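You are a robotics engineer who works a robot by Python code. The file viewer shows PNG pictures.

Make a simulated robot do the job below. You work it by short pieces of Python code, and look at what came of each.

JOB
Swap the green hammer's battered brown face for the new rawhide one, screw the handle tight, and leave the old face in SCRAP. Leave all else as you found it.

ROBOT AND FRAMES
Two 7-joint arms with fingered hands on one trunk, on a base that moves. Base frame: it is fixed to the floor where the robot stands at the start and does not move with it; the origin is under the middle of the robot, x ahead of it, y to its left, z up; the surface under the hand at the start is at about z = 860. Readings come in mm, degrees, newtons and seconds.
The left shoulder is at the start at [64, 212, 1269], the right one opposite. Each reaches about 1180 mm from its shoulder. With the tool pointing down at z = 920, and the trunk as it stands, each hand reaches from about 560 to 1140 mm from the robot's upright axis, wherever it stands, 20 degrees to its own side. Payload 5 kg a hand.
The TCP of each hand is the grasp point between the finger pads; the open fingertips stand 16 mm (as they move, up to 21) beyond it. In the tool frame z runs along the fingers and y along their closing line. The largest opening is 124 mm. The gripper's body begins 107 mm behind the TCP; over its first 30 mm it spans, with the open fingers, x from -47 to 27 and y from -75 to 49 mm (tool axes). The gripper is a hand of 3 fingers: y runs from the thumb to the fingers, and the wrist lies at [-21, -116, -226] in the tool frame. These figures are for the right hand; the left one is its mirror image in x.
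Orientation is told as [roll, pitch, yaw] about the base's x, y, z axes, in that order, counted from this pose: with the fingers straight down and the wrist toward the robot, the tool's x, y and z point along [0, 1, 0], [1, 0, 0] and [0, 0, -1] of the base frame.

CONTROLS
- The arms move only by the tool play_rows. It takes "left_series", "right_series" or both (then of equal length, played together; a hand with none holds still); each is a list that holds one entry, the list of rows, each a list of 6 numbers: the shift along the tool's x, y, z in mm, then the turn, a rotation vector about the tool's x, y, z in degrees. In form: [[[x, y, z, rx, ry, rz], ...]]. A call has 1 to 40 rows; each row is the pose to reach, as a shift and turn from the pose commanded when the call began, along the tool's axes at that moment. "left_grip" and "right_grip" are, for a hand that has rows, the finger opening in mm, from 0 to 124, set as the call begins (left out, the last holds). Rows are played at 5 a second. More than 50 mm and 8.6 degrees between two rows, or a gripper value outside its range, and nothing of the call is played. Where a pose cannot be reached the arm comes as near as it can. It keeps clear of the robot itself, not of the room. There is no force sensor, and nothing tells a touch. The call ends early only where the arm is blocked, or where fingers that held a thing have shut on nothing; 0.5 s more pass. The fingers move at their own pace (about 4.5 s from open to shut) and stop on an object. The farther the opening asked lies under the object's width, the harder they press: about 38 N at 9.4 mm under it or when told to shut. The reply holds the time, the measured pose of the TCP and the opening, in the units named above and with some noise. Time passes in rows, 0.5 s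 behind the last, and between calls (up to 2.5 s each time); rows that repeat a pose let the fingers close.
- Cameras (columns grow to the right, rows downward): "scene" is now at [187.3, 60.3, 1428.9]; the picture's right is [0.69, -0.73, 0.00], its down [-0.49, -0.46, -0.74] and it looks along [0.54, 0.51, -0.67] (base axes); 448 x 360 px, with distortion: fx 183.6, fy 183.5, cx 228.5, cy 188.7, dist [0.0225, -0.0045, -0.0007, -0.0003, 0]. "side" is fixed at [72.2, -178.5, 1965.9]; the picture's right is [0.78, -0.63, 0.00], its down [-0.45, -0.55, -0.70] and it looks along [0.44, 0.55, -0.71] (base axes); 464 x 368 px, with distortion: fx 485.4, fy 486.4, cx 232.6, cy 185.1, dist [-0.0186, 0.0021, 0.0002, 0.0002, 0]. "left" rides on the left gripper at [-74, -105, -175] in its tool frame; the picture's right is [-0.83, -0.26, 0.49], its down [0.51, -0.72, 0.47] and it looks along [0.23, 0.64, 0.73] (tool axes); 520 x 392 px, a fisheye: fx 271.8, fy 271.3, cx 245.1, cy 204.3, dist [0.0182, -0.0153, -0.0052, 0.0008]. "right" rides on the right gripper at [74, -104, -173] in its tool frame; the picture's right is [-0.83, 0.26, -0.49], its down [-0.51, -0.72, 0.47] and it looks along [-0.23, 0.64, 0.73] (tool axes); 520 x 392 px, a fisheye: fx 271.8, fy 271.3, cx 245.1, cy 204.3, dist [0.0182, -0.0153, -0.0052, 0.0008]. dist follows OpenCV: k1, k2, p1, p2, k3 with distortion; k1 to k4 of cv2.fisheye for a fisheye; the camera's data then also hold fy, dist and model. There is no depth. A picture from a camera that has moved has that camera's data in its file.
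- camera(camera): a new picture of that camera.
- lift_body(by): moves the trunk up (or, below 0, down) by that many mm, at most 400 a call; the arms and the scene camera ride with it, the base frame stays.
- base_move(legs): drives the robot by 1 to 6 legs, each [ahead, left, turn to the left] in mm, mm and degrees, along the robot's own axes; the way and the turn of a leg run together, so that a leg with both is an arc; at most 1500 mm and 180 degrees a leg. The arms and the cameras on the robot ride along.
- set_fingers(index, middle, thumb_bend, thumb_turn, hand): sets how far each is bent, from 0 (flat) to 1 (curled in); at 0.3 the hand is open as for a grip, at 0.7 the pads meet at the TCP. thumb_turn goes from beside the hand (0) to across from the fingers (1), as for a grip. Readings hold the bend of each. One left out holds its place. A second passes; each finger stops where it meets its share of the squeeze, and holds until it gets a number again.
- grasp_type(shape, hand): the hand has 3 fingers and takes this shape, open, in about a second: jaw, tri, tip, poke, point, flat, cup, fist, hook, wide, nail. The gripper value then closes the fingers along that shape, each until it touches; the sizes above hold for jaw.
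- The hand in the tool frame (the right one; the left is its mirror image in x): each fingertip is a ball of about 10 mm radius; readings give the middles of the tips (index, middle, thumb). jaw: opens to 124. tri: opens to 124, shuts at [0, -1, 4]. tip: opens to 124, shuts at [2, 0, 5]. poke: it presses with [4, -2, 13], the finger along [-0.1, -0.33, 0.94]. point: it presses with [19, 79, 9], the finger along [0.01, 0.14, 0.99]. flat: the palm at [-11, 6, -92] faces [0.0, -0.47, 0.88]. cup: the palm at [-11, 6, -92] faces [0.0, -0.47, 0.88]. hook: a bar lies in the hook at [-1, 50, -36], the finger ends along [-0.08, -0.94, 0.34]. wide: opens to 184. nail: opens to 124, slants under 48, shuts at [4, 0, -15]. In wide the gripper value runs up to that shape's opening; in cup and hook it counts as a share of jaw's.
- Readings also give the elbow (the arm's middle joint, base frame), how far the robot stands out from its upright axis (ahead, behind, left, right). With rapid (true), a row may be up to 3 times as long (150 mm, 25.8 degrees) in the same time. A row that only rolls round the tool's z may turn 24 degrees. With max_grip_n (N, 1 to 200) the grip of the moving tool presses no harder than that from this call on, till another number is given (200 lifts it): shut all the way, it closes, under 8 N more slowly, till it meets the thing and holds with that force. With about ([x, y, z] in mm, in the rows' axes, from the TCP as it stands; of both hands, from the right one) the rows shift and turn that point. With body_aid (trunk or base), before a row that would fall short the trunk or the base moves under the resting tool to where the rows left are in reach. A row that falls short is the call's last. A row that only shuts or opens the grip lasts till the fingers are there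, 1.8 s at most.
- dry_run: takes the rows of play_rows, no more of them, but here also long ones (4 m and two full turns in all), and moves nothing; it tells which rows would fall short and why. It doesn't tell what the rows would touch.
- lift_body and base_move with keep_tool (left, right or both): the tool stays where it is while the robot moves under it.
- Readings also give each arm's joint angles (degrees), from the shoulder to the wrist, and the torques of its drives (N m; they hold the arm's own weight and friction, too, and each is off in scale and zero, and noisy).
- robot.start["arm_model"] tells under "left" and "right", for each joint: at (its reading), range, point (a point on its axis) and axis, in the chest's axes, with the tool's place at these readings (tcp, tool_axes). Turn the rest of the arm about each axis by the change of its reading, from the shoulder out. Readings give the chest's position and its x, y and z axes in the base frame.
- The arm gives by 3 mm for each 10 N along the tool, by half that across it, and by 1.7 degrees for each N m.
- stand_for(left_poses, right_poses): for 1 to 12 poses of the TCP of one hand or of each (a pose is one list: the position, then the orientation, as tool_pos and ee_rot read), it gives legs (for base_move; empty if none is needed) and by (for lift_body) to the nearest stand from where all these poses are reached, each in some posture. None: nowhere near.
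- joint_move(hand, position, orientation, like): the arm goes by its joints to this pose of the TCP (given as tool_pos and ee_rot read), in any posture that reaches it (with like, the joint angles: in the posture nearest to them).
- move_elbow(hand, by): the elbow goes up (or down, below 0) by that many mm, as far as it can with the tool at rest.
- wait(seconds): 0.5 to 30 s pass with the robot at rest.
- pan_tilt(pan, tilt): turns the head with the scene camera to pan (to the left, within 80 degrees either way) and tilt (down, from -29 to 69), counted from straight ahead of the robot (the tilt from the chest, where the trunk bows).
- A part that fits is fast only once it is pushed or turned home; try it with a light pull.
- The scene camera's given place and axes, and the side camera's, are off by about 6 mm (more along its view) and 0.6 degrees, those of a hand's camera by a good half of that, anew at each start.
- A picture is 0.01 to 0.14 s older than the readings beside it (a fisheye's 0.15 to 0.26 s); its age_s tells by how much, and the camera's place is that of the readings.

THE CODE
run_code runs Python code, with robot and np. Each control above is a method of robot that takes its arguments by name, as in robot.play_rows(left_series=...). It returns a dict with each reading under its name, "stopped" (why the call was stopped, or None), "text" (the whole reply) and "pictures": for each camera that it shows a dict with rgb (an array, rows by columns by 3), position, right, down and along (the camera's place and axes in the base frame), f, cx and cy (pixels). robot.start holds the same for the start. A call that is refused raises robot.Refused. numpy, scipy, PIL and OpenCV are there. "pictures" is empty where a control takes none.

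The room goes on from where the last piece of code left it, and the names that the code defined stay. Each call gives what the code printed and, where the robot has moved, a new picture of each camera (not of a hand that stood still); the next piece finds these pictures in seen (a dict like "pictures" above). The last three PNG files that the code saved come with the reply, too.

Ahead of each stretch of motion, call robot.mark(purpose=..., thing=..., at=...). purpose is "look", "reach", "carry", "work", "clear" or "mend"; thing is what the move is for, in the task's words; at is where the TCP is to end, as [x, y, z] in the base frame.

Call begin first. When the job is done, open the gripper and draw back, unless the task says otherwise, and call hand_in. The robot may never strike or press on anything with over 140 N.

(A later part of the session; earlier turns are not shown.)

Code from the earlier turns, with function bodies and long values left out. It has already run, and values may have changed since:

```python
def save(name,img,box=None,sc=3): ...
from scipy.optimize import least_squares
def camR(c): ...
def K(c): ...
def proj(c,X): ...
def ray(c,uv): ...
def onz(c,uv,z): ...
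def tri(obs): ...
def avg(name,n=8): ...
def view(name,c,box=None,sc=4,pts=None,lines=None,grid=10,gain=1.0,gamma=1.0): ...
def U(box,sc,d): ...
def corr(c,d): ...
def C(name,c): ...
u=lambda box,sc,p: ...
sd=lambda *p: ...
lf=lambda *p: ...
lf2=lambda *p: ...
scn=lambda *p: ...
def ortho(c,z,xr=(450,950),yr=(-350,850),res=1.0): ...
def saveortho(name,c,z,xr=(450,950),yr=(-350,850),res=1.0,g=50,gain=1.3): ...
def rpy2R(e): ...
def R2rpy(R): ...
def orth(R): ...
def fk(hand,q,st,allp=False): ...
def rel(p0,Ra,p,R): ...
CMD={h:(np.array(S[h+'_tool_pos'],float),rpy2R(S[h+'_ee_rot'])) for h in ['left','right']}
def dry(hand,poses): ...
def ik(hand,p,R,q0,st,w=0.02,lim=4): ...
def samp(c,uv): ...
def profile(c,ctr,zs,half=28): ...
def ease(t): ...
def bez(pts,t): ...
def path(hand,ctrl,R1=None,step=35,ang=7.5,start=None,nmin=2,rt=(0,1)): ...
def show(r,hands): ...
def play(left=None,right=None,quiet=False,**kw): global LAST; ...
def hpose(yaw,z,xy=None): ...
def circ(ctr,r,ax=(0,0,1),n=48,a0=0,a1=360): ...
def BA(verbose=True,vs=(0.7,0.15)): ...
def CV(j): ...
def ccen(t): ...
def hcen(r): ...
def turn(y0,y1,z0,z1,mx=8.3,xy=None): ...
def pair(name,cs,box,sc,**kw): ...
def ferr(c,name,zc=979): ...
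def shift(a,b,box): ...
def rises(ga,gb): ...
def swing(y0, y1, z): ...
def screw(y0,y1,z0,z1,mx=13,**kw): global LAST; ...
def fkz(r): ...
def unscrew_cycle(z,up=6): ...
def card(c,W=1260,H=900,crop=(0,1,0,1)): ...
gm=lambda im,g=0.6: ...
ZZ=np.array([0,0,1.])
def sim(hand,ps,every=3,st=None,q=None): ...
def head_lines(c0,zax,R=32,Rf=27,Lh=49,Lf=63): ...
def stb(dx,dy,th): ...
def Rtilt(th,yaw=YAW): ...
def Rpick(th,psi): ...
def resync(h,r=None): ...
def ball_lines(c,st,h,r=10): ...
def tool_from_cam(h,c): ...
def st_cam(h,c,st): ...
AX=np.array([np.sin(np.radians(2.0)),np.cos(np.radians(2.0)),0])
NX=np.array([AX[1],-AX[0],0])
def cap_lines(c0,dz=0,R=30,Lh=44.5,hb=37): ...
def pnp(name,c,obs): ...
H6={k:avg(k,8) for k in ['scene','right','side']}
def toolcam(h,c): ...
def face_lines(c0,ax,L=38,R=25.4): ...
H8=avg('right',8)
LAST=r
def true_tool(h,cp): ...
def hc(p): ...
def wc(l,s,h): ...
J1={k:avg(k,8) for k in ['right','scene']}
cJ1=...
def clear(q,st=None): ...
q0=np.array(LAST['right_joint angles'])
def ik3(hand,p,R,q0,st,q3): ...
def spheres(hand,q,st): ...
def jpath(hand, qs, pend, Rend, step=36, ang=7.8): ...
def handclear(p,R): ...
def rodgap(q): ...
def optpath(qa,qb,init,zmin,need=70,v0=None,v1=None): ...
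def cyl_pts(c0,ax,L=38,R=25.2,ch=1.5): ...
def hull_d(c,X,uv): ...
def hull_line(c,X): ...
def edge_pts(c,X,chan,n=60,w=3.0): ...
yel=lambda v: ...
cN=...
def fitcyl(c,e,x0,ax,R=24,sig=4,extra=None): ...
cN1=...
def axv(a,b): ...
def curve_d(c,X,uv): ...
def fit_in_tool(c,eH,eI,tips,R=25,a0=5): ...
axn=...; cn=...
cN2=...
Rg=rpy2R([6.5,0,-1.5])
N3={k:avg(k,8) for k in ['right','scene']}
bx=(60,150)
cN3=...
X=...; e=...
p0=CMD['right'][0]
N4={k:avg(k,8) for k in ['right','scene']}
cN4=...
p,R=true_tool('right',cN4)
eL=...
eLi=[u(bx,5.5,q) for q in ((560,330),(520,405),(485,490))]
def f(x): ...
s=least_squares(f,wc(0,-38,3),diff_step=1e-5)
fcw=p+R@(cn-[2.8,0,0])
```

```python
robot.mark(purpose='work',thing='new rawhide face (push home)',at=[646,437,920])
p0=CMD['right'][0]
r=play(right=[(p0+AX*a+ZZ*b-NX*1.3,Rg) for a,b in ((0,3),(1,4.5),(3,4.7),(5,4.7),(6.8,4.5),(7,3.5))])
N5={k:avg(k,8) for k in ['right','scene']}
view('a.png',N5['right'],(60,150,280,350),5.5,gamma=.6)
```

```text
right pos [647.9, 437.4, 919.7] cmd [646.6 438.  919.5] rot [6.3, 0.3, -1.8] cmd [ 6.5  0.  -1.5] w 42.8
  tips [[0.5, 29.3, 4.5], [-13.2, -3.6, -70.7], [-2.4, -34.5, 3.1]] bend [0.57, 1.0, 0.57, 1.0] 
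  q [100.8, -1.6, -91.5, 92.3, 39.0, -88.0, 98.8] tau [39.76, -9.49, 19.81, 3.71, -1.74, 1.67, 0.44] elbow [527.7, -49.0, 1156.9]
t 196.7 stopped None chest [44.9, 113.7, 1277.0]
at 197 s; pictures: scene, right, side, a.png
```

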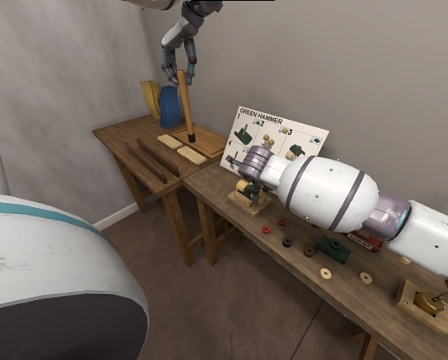

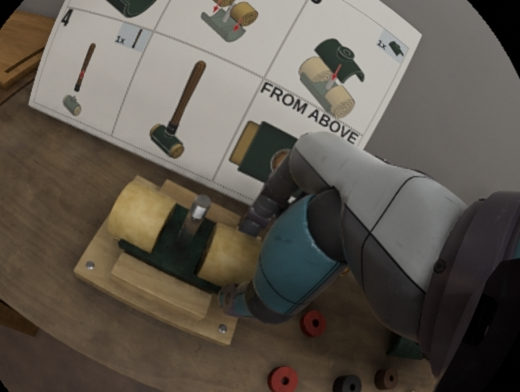

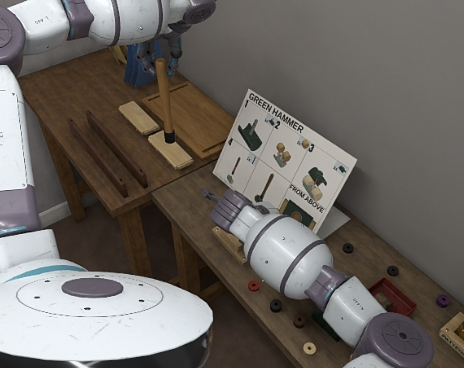

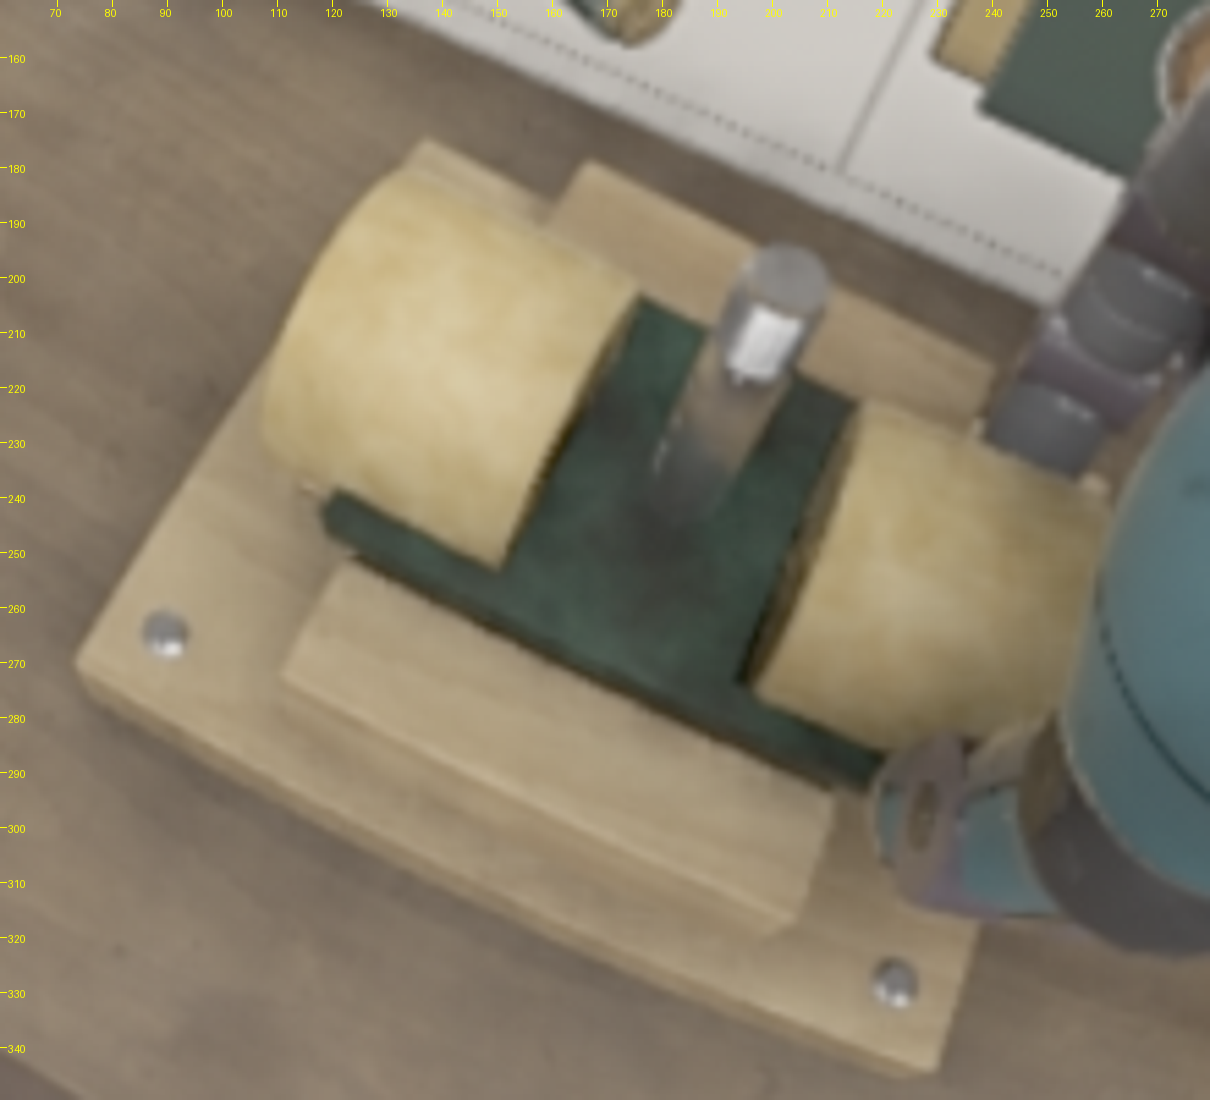

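```python
robot.mark(purpose='clear',thing='new rawhide face',at=[646,430,945])
r=play(right=[CMD['right']],right_grip=58)
N6={k:avg(k,10) for k in ['right','scene']}
view('a.png',N6['right'],(60,150,280,350),5.5,gamma=.6)
pair('b.png',[J1['right'],N6['right']],(170,195,270,305),7,gamma=.45)
```

```text
right pos [647.1, 440.0, 918.4] cmd [646.6 438.  919.5] rot [6.4, 0.2, -1.8] cmd [ 6.5  0.  -1.5] w 61.4
  tips [[-0.1, 39.0, 4.7], [-13.0, -5.1, -57.6], [1.1, -43.2, 4.1]] bend [0.5, 0.93, 0.49, 1.0] 
  q [100.7, -1.8, -91.6, 92.1, 38.7, -87.9, 99.0] tau [40.19, -6.52, 19.84, 2.75, -1.62, 0.21, 0.25] elbow [529.7, -44.1, 1154.5]
t 198.2 stopped None chest [45.0, 113.3, 1277.4]
at 198 s; pictures: scene, right, side, a.png, b.png
```

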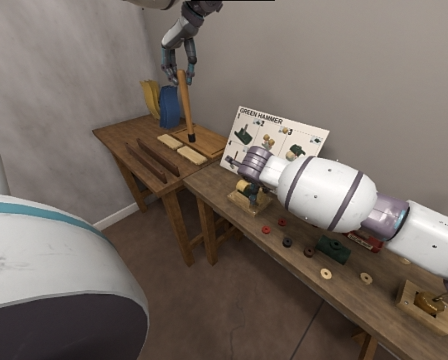

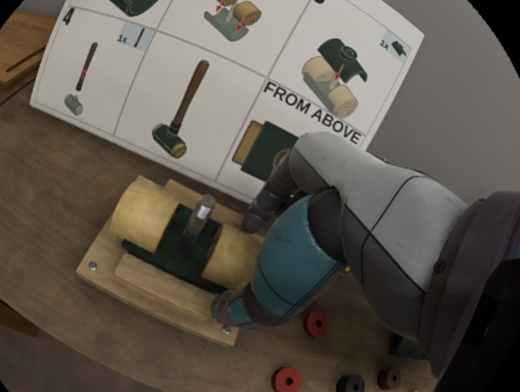

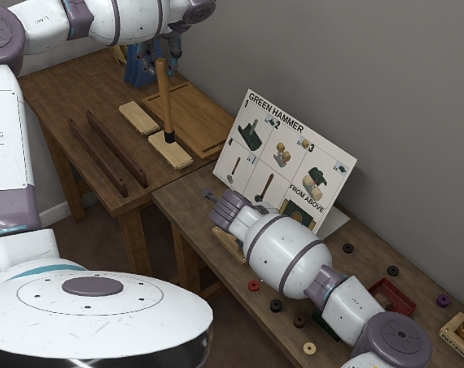

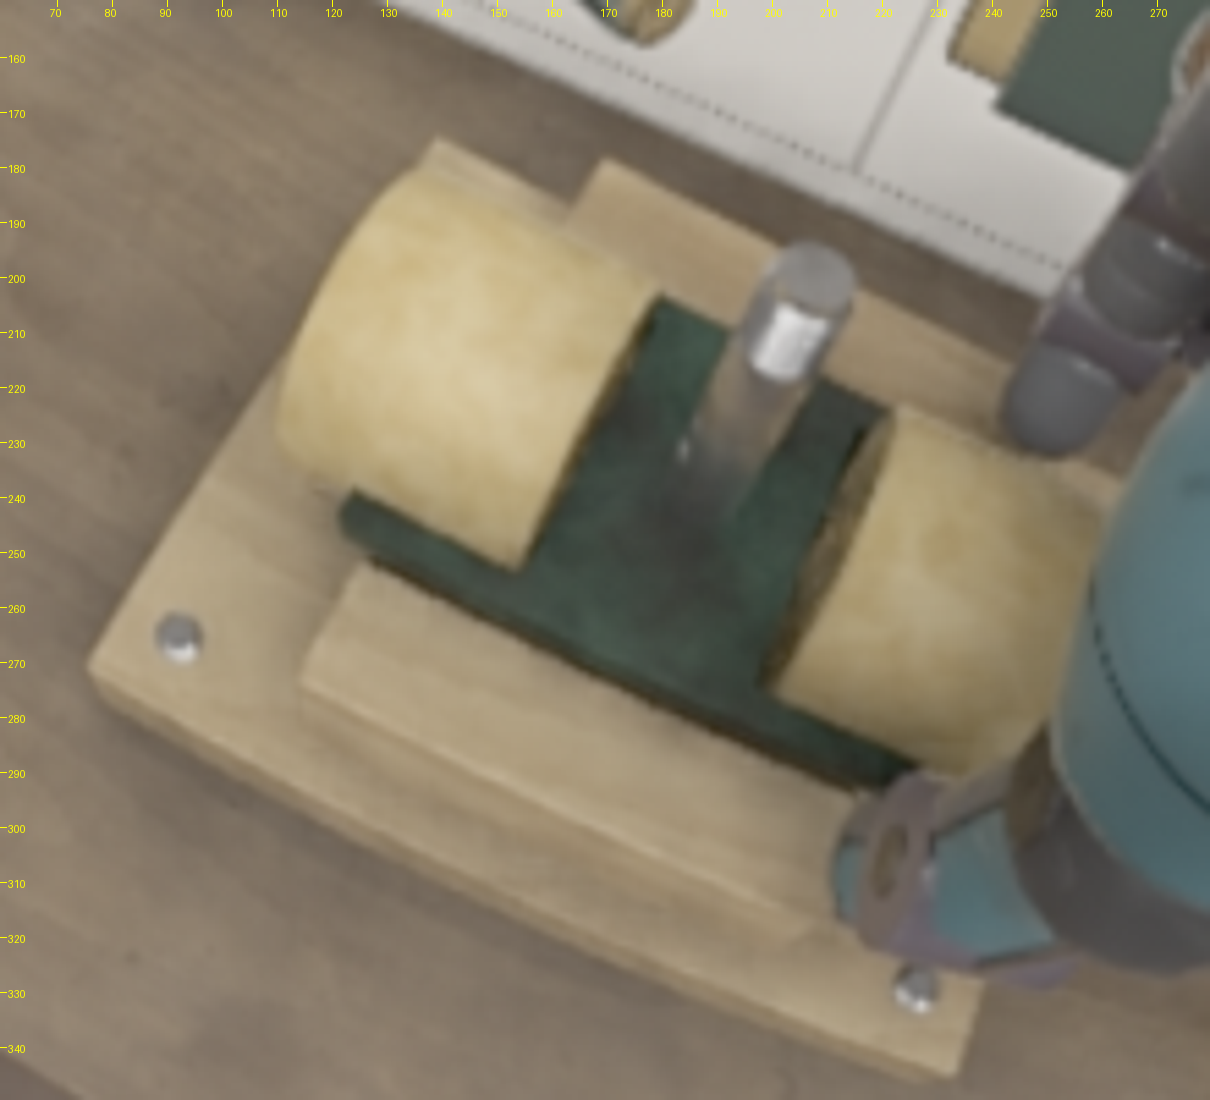

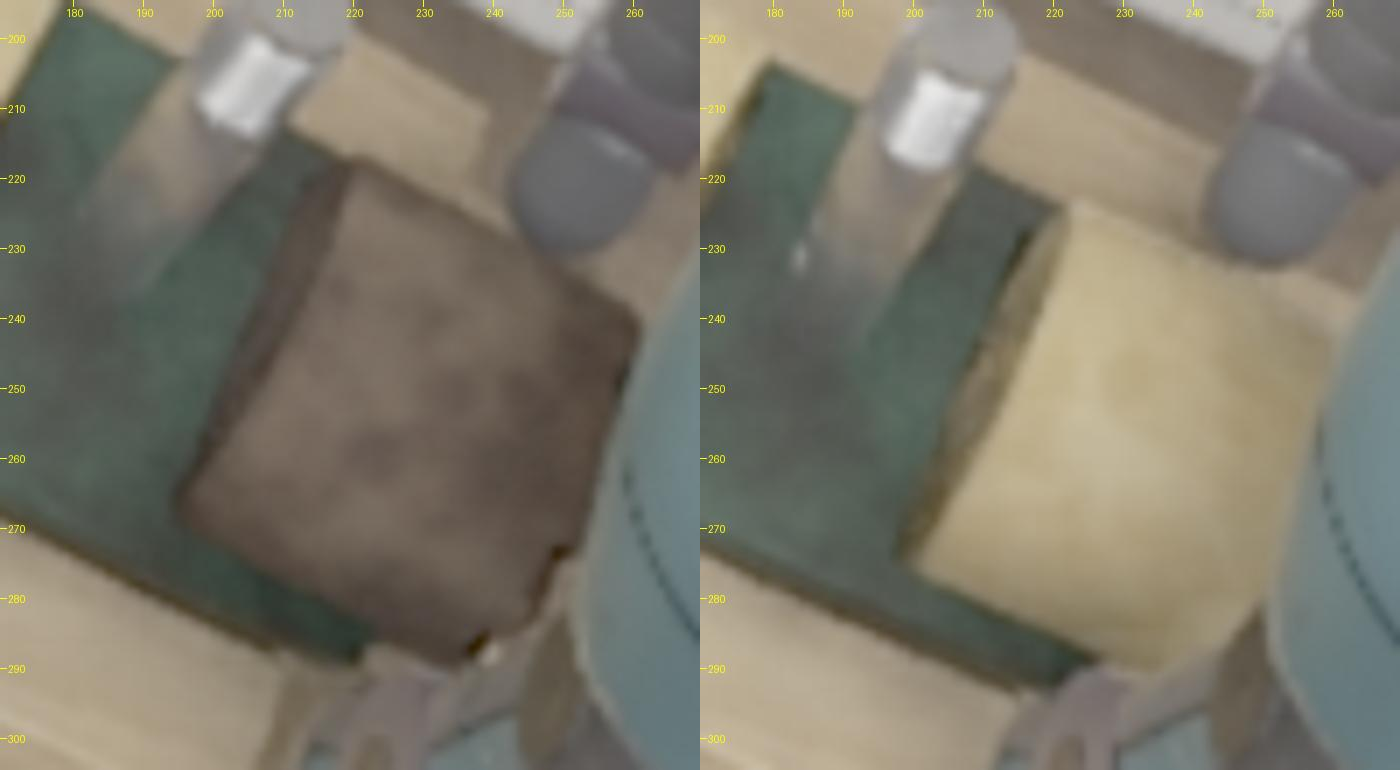

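```python
cN6=pnp('right',N6['right'],U(bx,5.5,dict(sNL=(179,638),sNR=(916,990),pNR=(955,1075),pNL=(84,666),pFL=(437,133),kNL=(298,681),kFL=(605,156))))
def arc_s(c,s0,sgn=1):
    # brightness step between the lit side and the shaded inner end, along the axis
    out=[]
    for a in (50,70,90,110,130):
        ss=np.arange(s0-5,s0+5,.1); l=-2+25*np.cos(np.radians(a)); h=6.5+25*np.sin(np.radians(a))
        v=np.log(samp(c,proj(c,[wc(l,sgn*s,h) for s in ss]))[:,0]); g=v[10:]-v[:-10]; out.append(ss[np.argmax(g)+5])
    return np.round(out,1)
print('old',arc_s(cJ1,20),'left',arc_s(cJ1,20,-1)); print('new',arc_s(cN6,21),'left',arc_s(cN6,20,-1))
```

```text
pnp [-0.14 -0.99  0.83 -0.28  0.28 -0.11] rms 0.4464571397253302
old [20.9 17.6 17.8 17.8 17.7] left [18.9 17.9 17.7 17.9 17.8]
new [19.  16.5 19.1 19.4 19.5] left [18.7 18.1 18.5 18.4 18.3]
at 198 s; pictures: none, as the robot has not moved
```

```python
robot.mark(purpose='work',thing='new rawhide face (push home)',at=[645,423,912])
p0=CMD['right'][0]; pb=p0-AX*25-ZZ*7
r=play(right=path('right',[p0-AX*15,pb],step=10),quiet=True)
r=play(right=[CMD['right']],right_grip=14)
if r['right_width']>22: r=play(right=[CMD['right']],right_grip=14)
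r=play(right=[(pb+AX*a,Rg) for a in (2.5,5,7,8.5,10)])
N7={k:avg(k,10) for k in ['right','scene']}
view('a.png',N7['right'],(40,140,280,350),5,gamma=.6)
```

```text
right pos [646.2, 414.6, 911.2] cmd [645.8 413.  912.5] rot [6.5, 0.1, -1.8] cmd [ 6.5  0.  -1.5] w 13.7
  tips [[2.6, 14.4, 4.8], [-13.2, -4.6, -56.5], [-0.3, -14.6, 2.4]] bend [0.66, 0.93, 0.65, 1.0] 
  q [99.9, 1.2, -91.7, 95.1, 37.8, -87.9, 99.2] tau [40.58, -6.57, 18.99, 3.13, -1.4, 0.15, -0.02] elbow [528.5, -74.6, 1146.7]
t 200.9 stopped None chest [45.2, 113.6, 1277.4]
right pos [647.4, 419.1, 910.4] cmd [646.1 423.  912.5] rot [6.3, 0.2, -2.2] cmd [ 6.5  0.  -1.5] w 14.3
  tips [[1.8, 16.6, 5.2], [-12.6, -4.1, -56.3], [-0.2, -17.9, 3.0]] bend [0.64, 0.93, 0.66, 1.0] 
  q [100.4, 0.2, -92.2, 94.0, 38.4, -88.0, 99.6] tau [41.34, -12.77, 21.41, 4.87, -1.74, 2.4, 0.49] elbow [526.0, -62.9, 1149.1]
t 202.2 stopped None chest [46.8, 111.5, 1277.2]
at 202 s; pictures: scene, right, side, a.png
```

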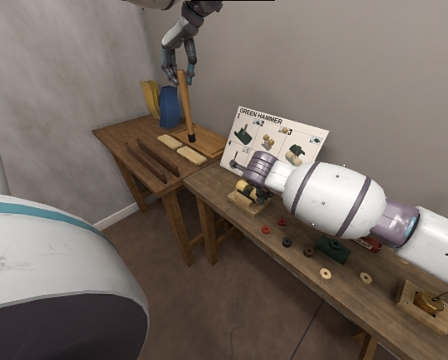

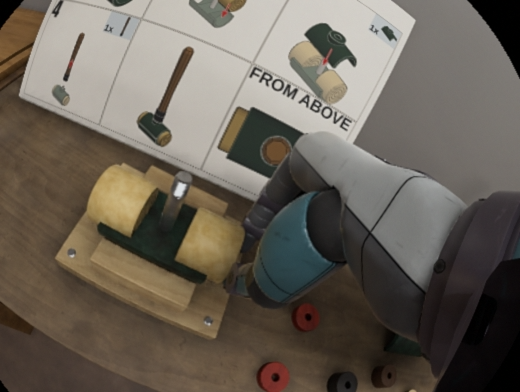

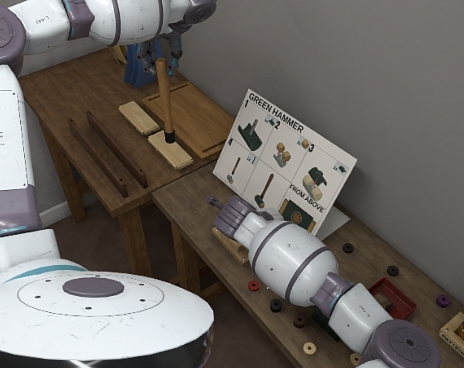

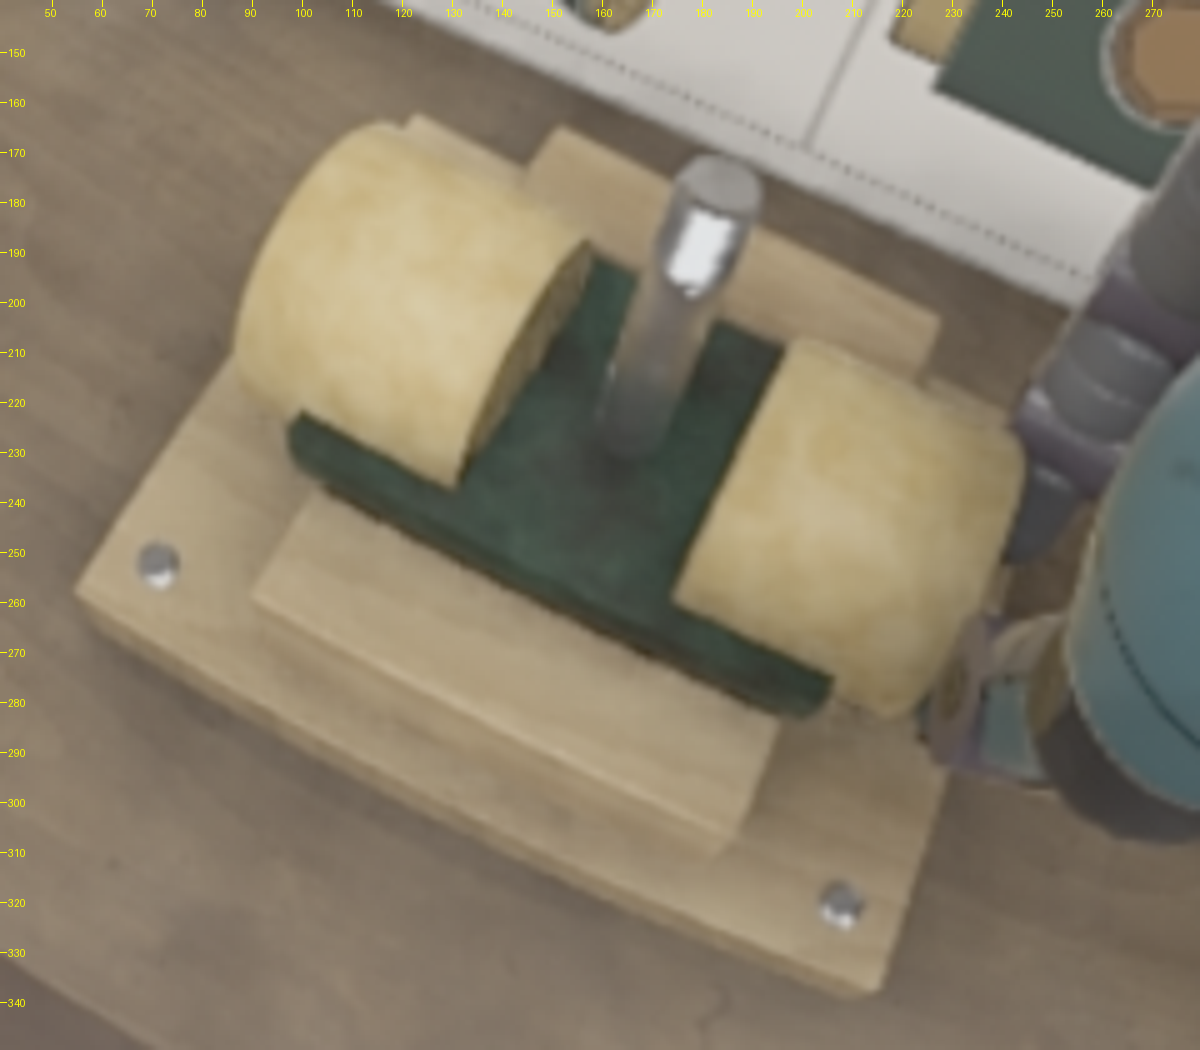

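```python
robot.mark(purpose='clear',thing='new rawhide face',at=[646,400,955])
p0=CMD['right'][0]
r=play(right=path('right',[p0-AX*18,p0-AX*24+ZZ*42],rpy2R([3,0,-2]),step=11))
N8={k:avg(k,10) for k in ['right','scene']}
view('a.png',N8['right'],(20,140,260,350),5,gamma=.6)
pair('c.png',[H6['scene'],N8['scene']],(225,170,280,220),13,gamma=.7)
```

```text
right pos [645.3, 400.1, 951.5] cmd [645.3 399.  954.5] rot [3.4, 0.0, -2.3] cmd [ 3.  0. -2.] w 15.0
  tips [[1.8, 16.6, 5.2], [-12.6, -4.1, -56.3], [-0.1, -18.9, 3.9]] bend [0.65, 0.93, 0.65, 1.0] 
  q [103.5, 1.4, -90.3, 96.8, 41.9, -92.4, 97.6] tau [41.33, -5.76, 19.86, 3.4, -1.17, 0.15, 0.03] elbow [536.7, -73.0, 1179.9]
t 204.0 stopped None chest [46.6, 113.2, 1277.9]
at 204 s; pictures: scene, right, side, a.png, c.png
```

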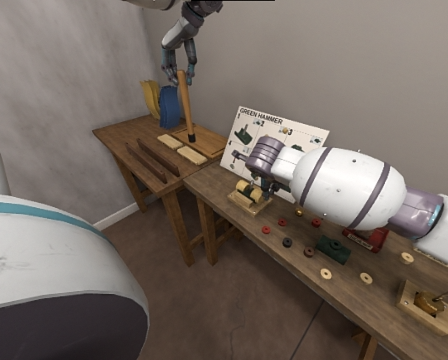

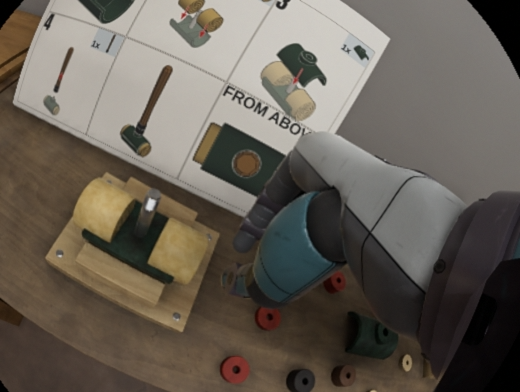

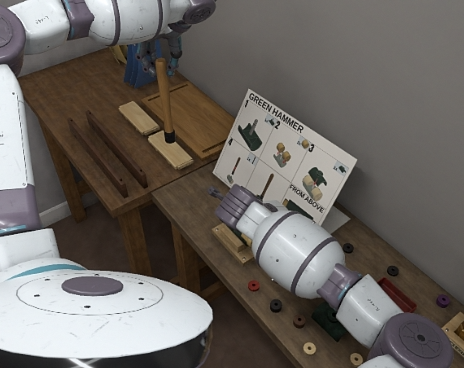

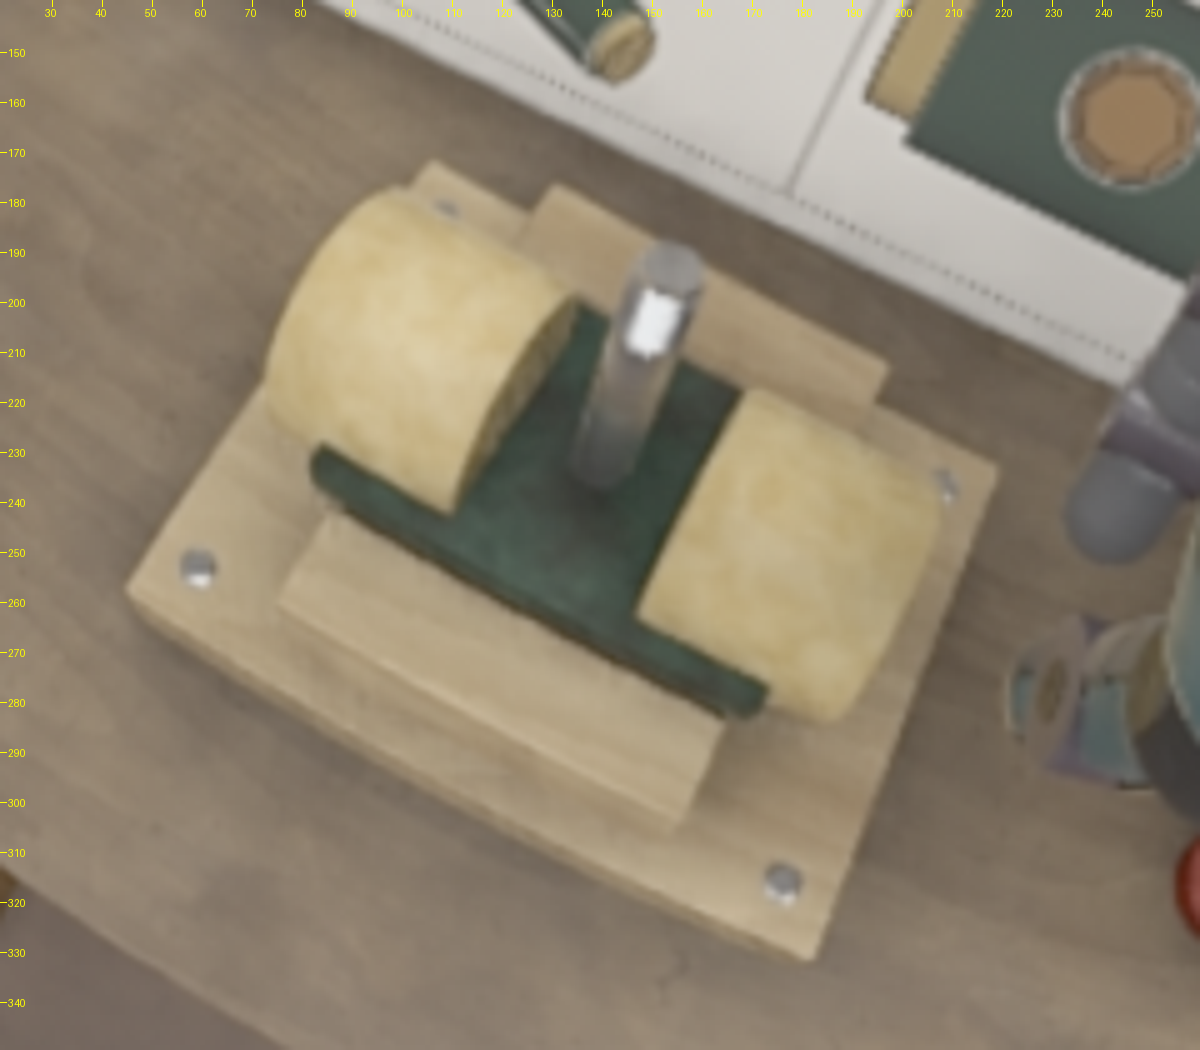

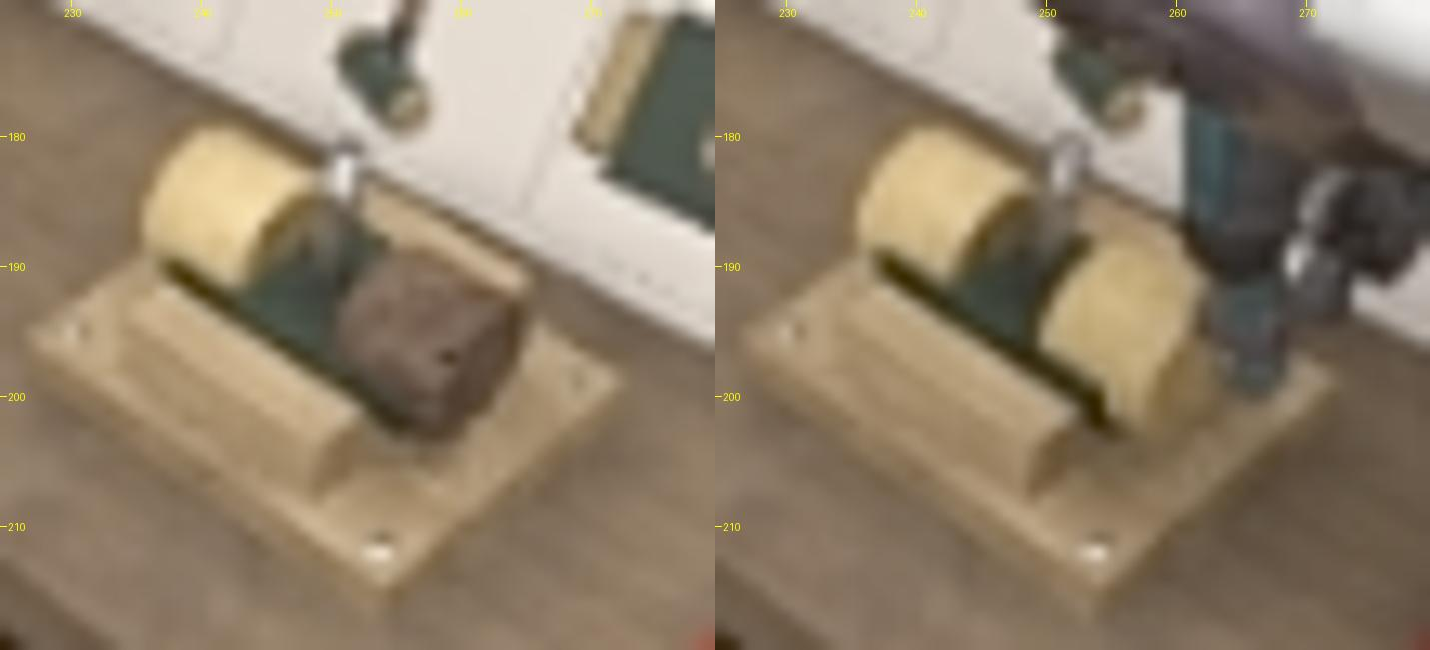

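```python
robot.mark(purpose='reach',thing="upper half of the green hammer's head",at=[654,149,899])
Rv=rpy2R([0,0,-2.0])
ps=path('right',[(648,300,990),(654,160,985),(654,149,945)],Rv,step=36)
print(min(clear(ik3('right',p,R,q0,LAST,-90)[0])[0] for p,R in ps))
r=play(right=ps,right_grip=60,quiet=True)
r=robot.grasp_type(shape='jaw',hand='right'); LAST=r; show(r,['right']); print(clear(r['right_joint angles']))
O0={k:avg(k,10) for k in ['right','scene','side']}
pair('a.png',[H6['side'],O0['side']],(215,200,275,260),12,gamma=.7)
pair('c.png',[H6['scene'],O0['scene']],(225,170,280,220),13,gamma=.7)
view('b.png',O0['right'],(100,170,320,380),5,gamma=.6)
```

```text
59.0
right pos [652.5, 149.6, 941.6] cmd [654. 149. 945.] rot [0.2, -0.2, -2.2] cmd [-0.  0. -2.] w 117.4
  tips [[7.4, 71.0, 3.8], [-16.1, 68.3, 5.0], [1.1, -71.8, 2.1]] bend [0.3, 0.32, 0.33, 0.98] 
  q [103.2, 30.3, -91.0, 118.3, 41.1, -89.0, 91.2] tau [38.71, -2.38, 20.44, 3.98, -1.45, 0.03, 0.08] elbow [487.5, -308.0, 1185.7]
t 207.7 stopped None chest [46.6, 113.3, 1277.8]
[ 67. 245.]
at 208 s; pictures: scene, right, side, a.png, c.png, b.png
```

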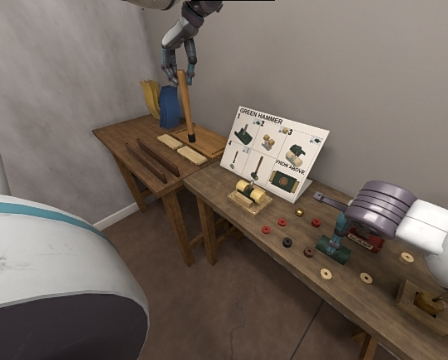

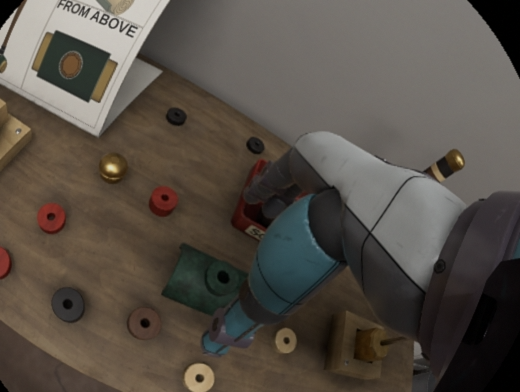

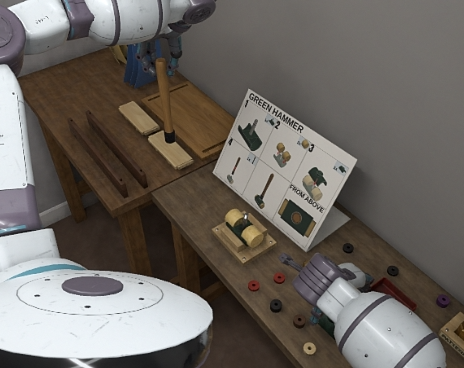

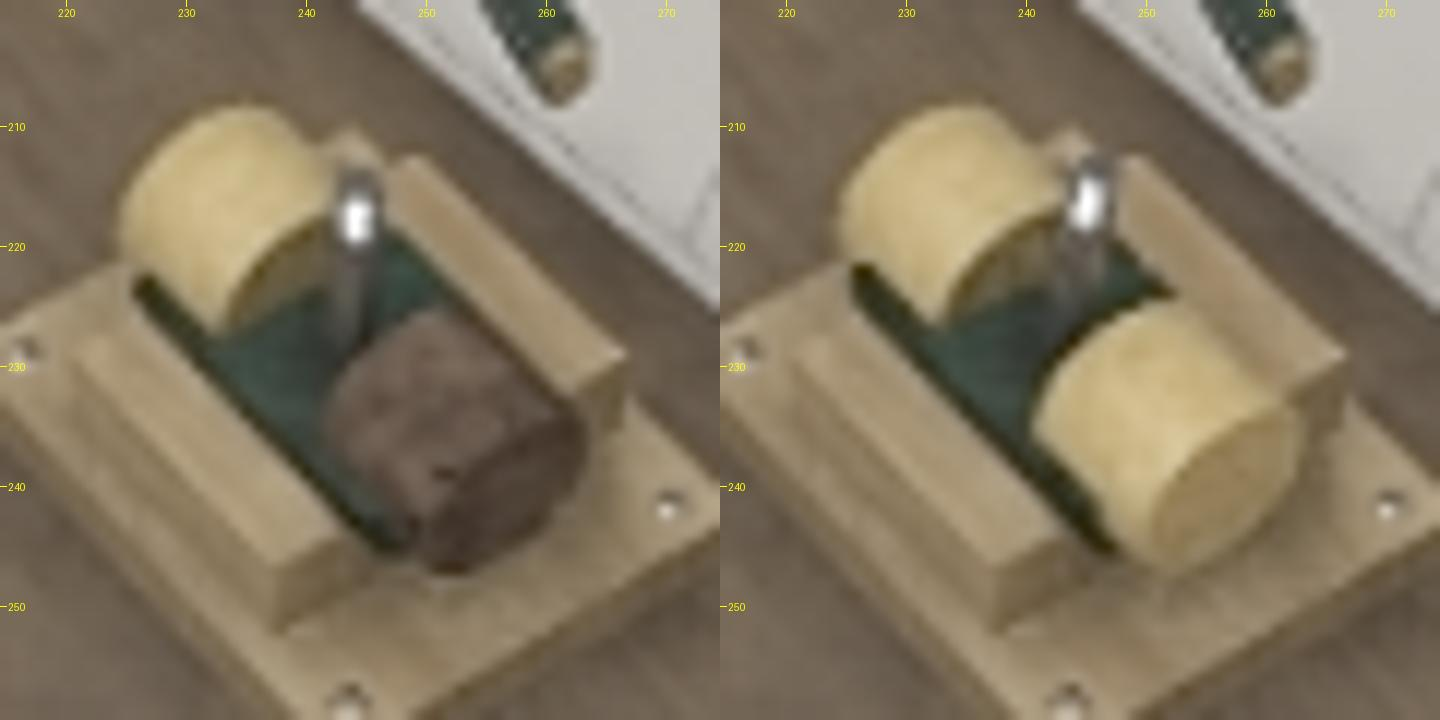

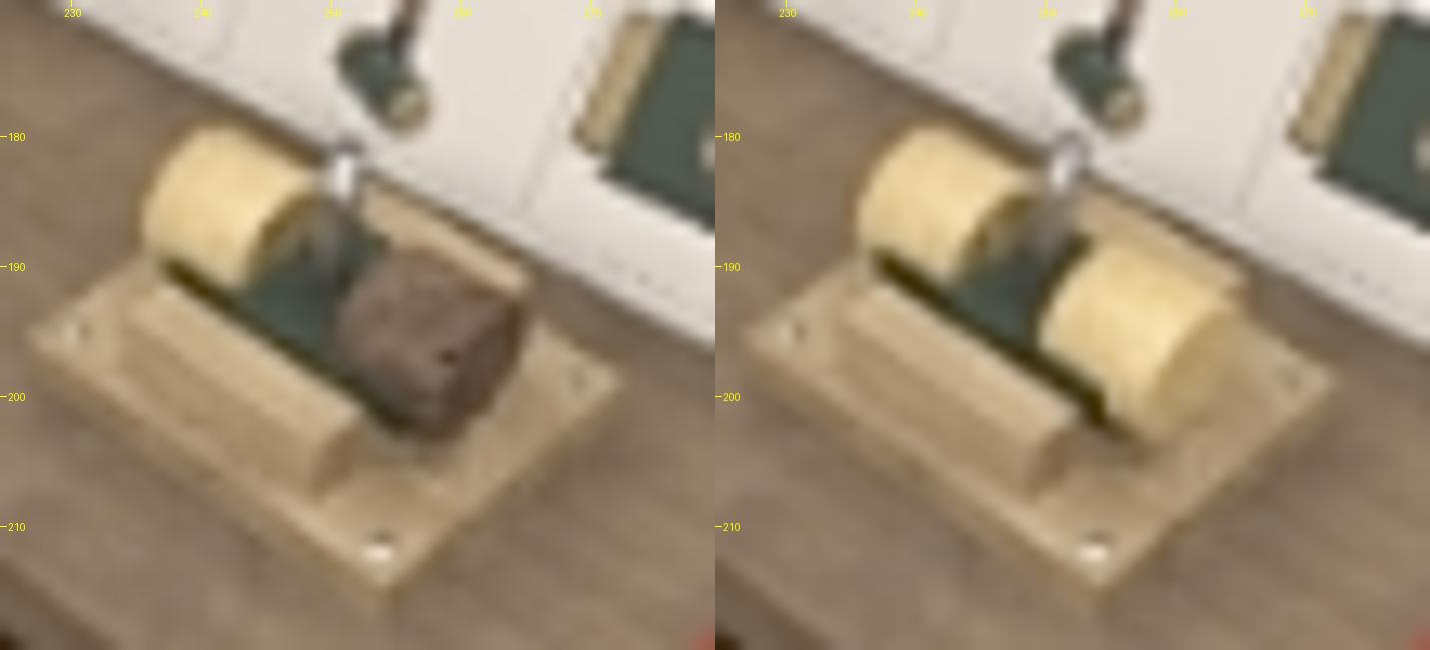

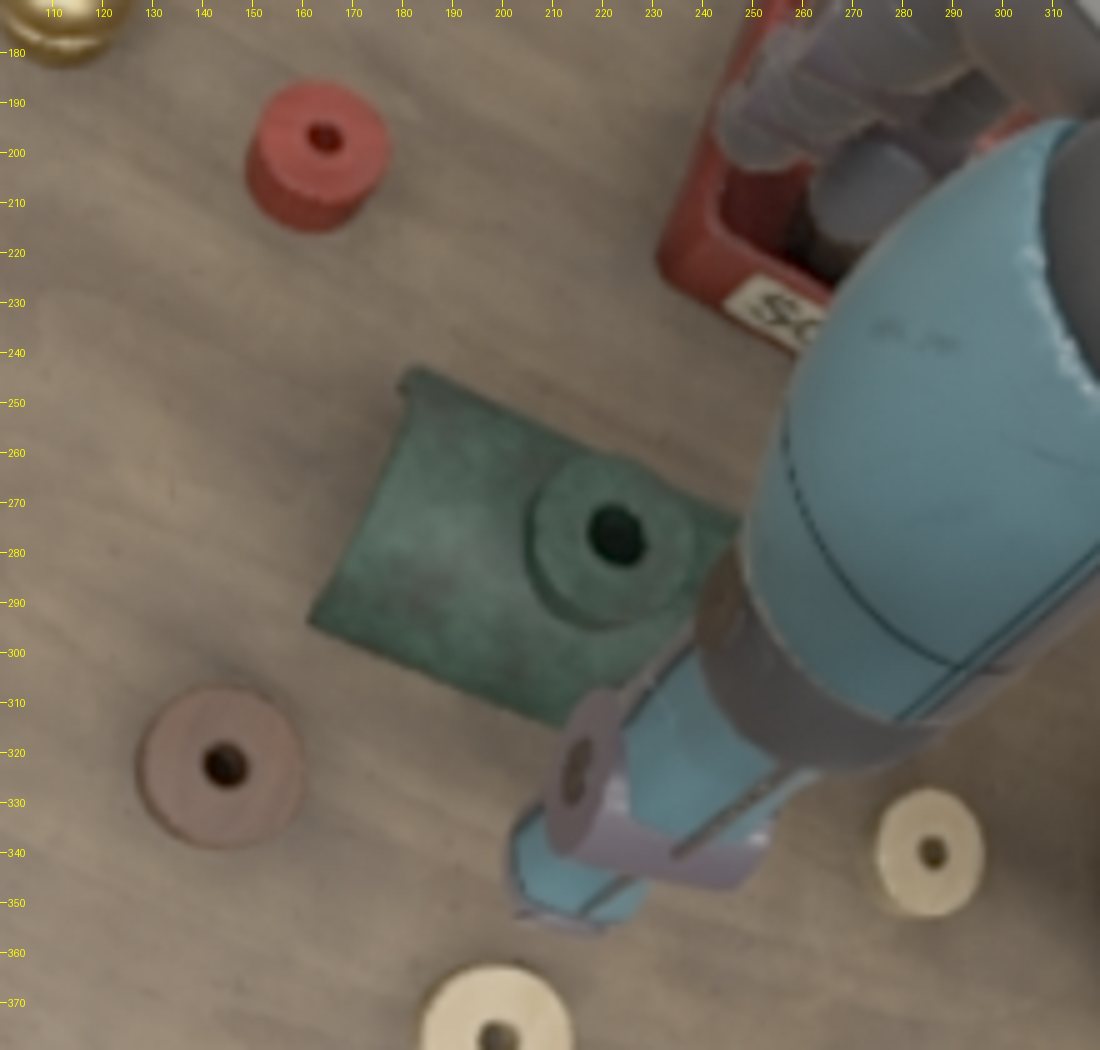

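```python
b8=(20,140)
cN8=pnp('right',N8['right'],U(b8,5,dict(sNL=(199,567),sNR=(783,884),pNR=(813,961),pNL=(123,587),pFL=(434,157),pFR=(1001,468),kNL=(274,601),kNR=(680,826),kFL=(557,181),kFR=(893,366))))
print('stud (right cam)',hc(onz(cN8,u(b8,5,(671,264)),960.6)),'at start',hc(onz(CV(5),u((100,205),6,(751,379)),960.6)))
b9=(215,200)
print('side now',hc(onz(CV(2),u(b9,12,(1096-720,166)),961.6)),'side H6',hc(onz(CV(2),u(b9,12,(359,182)),961.6)),'side H0',hc(onz(CV(2),u((205,190),12,(469,305)),961.6)))
print('faces',arc_s(cN8,20,-1), 'pocket corners',[hc(onz(cN8,u(b8,5,q),911)) for q in ((452,516),(635,615))])
tgt=np.array([654,148.5,899.])
r=play(right=path('right',[tgt+[0,0,14]],step=3.2),right_grip=42,quiet=True); print(r['right_width'],r['time_s'])
r=play(right=path('right',[tgt],step=5),right_grip=42)
O1=avg('right',8)
pair('a.png',[H8,O1],(120,190,300,370),4,gamma=.55)
```

```text
pnp [ 0.31 -0.6   0.5  -0.24 -0.1  -0.26] rms 0.37926284728046816
stud (right cam) [ 9.61 -1.93 56.1 ] at start [ 0.63  0.4  56.1 ]
side now [ 8.17 -1.04 57.1 ] side H6 [ 2.11  0.45 57.1 ] side H0 [-0.26 -0.21 57.1 ]
faces [18.3 18.1 18.5 18.5 18.4] pocket corners [array([-25.01, -18.61,   6.5 ]), array([-24.8 ,  17.35,   6.5 ])]
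43.2 210.8
right pos [652.1, 149.4, 897.2] cmd [654.  148.5 899. ] rot [0.3, -0.2, -2.2] cmd [-0.  0. -2.] w 43.2
  tips [[8.9, 31.1, 5.2], [-15.8, 30.7, 3.4], [-0.2, -32.3, 3.7]] bend [0.57, 0.56, 0.56, 1.0] 
  q [100.9, 30.1, -93.9, 116.8, 37.3, -86.3, 92.5] tau [37.37, -2.14, 18.89, 3.96, -1.29, 0.09, 0.19] elbow [485.7, -304.7, 1164.5]
t 212.0 stopped None chest [46.9, 113.6, 1275.9]
at 212 s; pictures: scene, right, side, a.png
```

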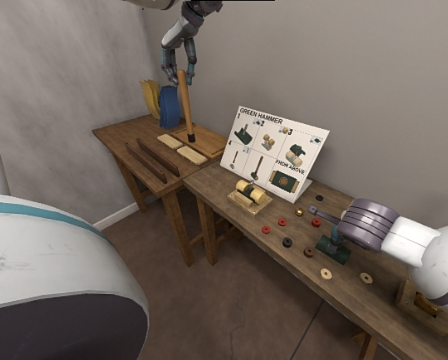

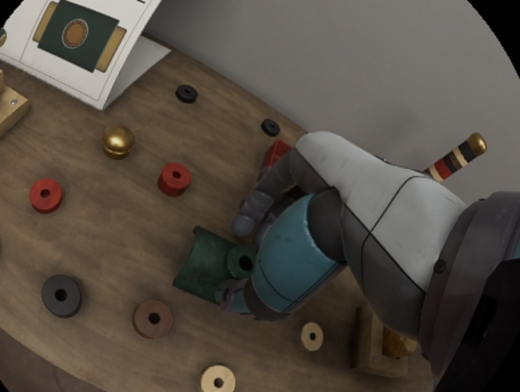

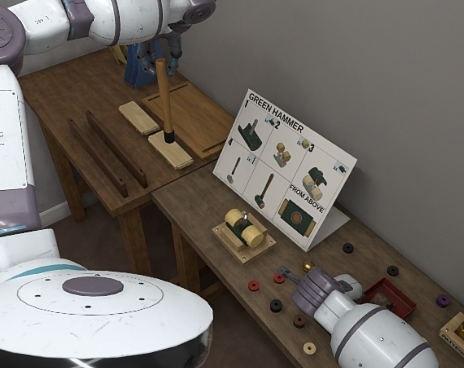

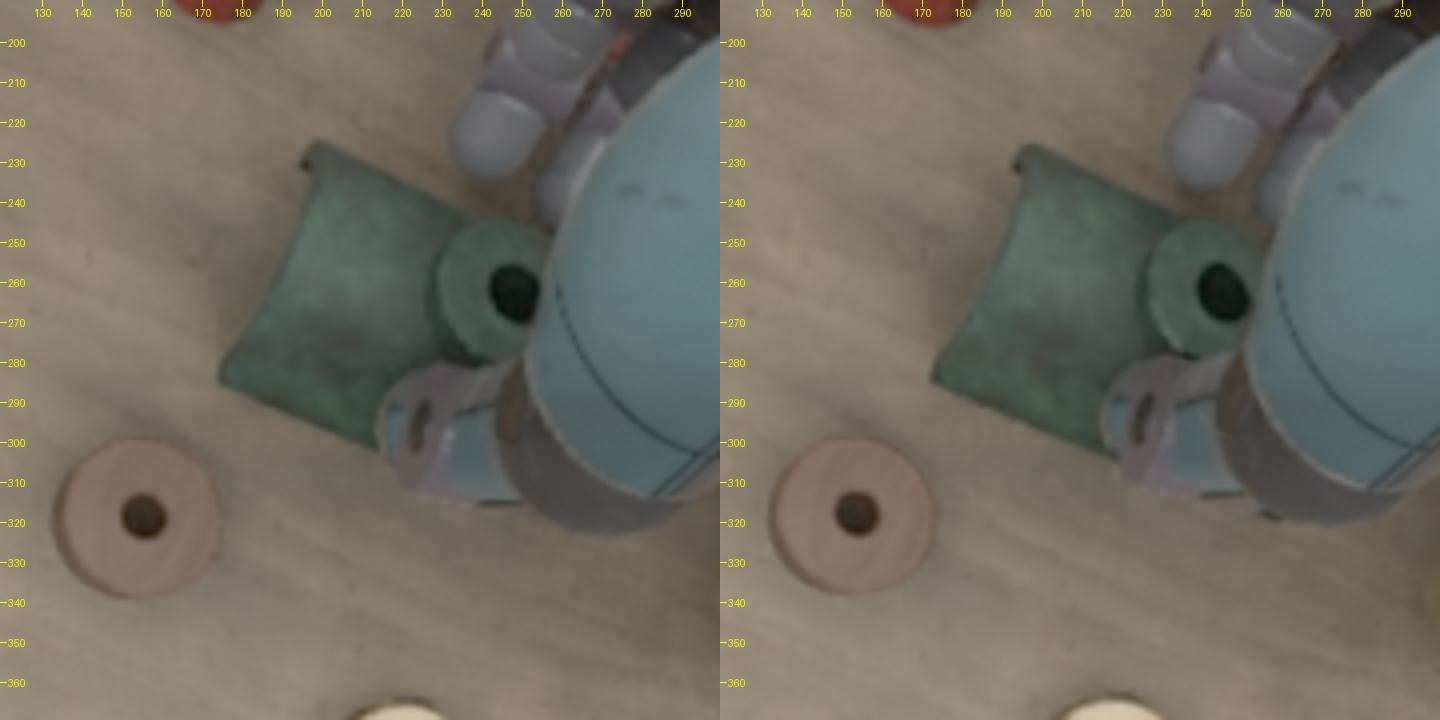

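```python
r=play(right=[CMD['right']],right_grip=0,max_grip_n=28)
if r['right_width']>26: r=play(right=[CMD['right']],right_grip=0,max_grip_n=28)
O2=avg('right',6)
robot.mark(purpose='carry',thing="upper half of the green hammer's head",at=[648,489,945])
r=play(right=[(tgt+ZZ*z,Rv) for z in (3,8,15,22)])
O3=avg('right',6); print(ccen(r['right_fingertips']))
pair('a.png',[O2,O3],(120,190,300,370),4,gamma=.55)
```

```text
right pos [653.1, 149.7, 898.5] cmd [654.  148.5 899. ] rot [0.1, -0.3, -2.1] cmd [-0.  0. -2.] w 24.3
  tips [[9.2, 17.3, 3.9], [-16.2, 21.7, 4.8], [0.0, -25.3, 3.0]] bend [0.66, 0.63, 0.6, 1.0] 
  q [100.9, 30.1, -94.0, 116.9, 37.0, -86.4, 92.5] tau [37.18, -2.3, 16.73, 4.08, -0.55, -0.06, 0.11] elbow [485.0, -306.8, 1165.3]
t 213.9 stopped None chest [46.8, 113.9, 1275.9]
right pos [652.8, 148.4, 918.1] cmd [654.  148.5 921. ] rot [0.3, -0.1, -2.2] cmd [ 0.  0. -2.] w 22.0
  tips [[7.9, 15.8, 4.2], [-14.9, 20.3, 4.7], [-0.6, -23.4, 3.1]] bend [0.66, 0.64, 0.6, 1.0] 
  q [101.8, 30.4, -92.4, 117.7, 39.0, -87.6, 91.8] tau [42.66, -2.11, 23.01, 4.86, -1.88, 0.21, 0.06] elbow [484.8, -307.5, 1172.7]
t 215.2 stopped None chest [47.4, 113.7, 1275.8]
(array([-7.34, -1.42]), np.float64(22.994112748239306))
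at 215 s; pictures: scene, right, side, a.png
```

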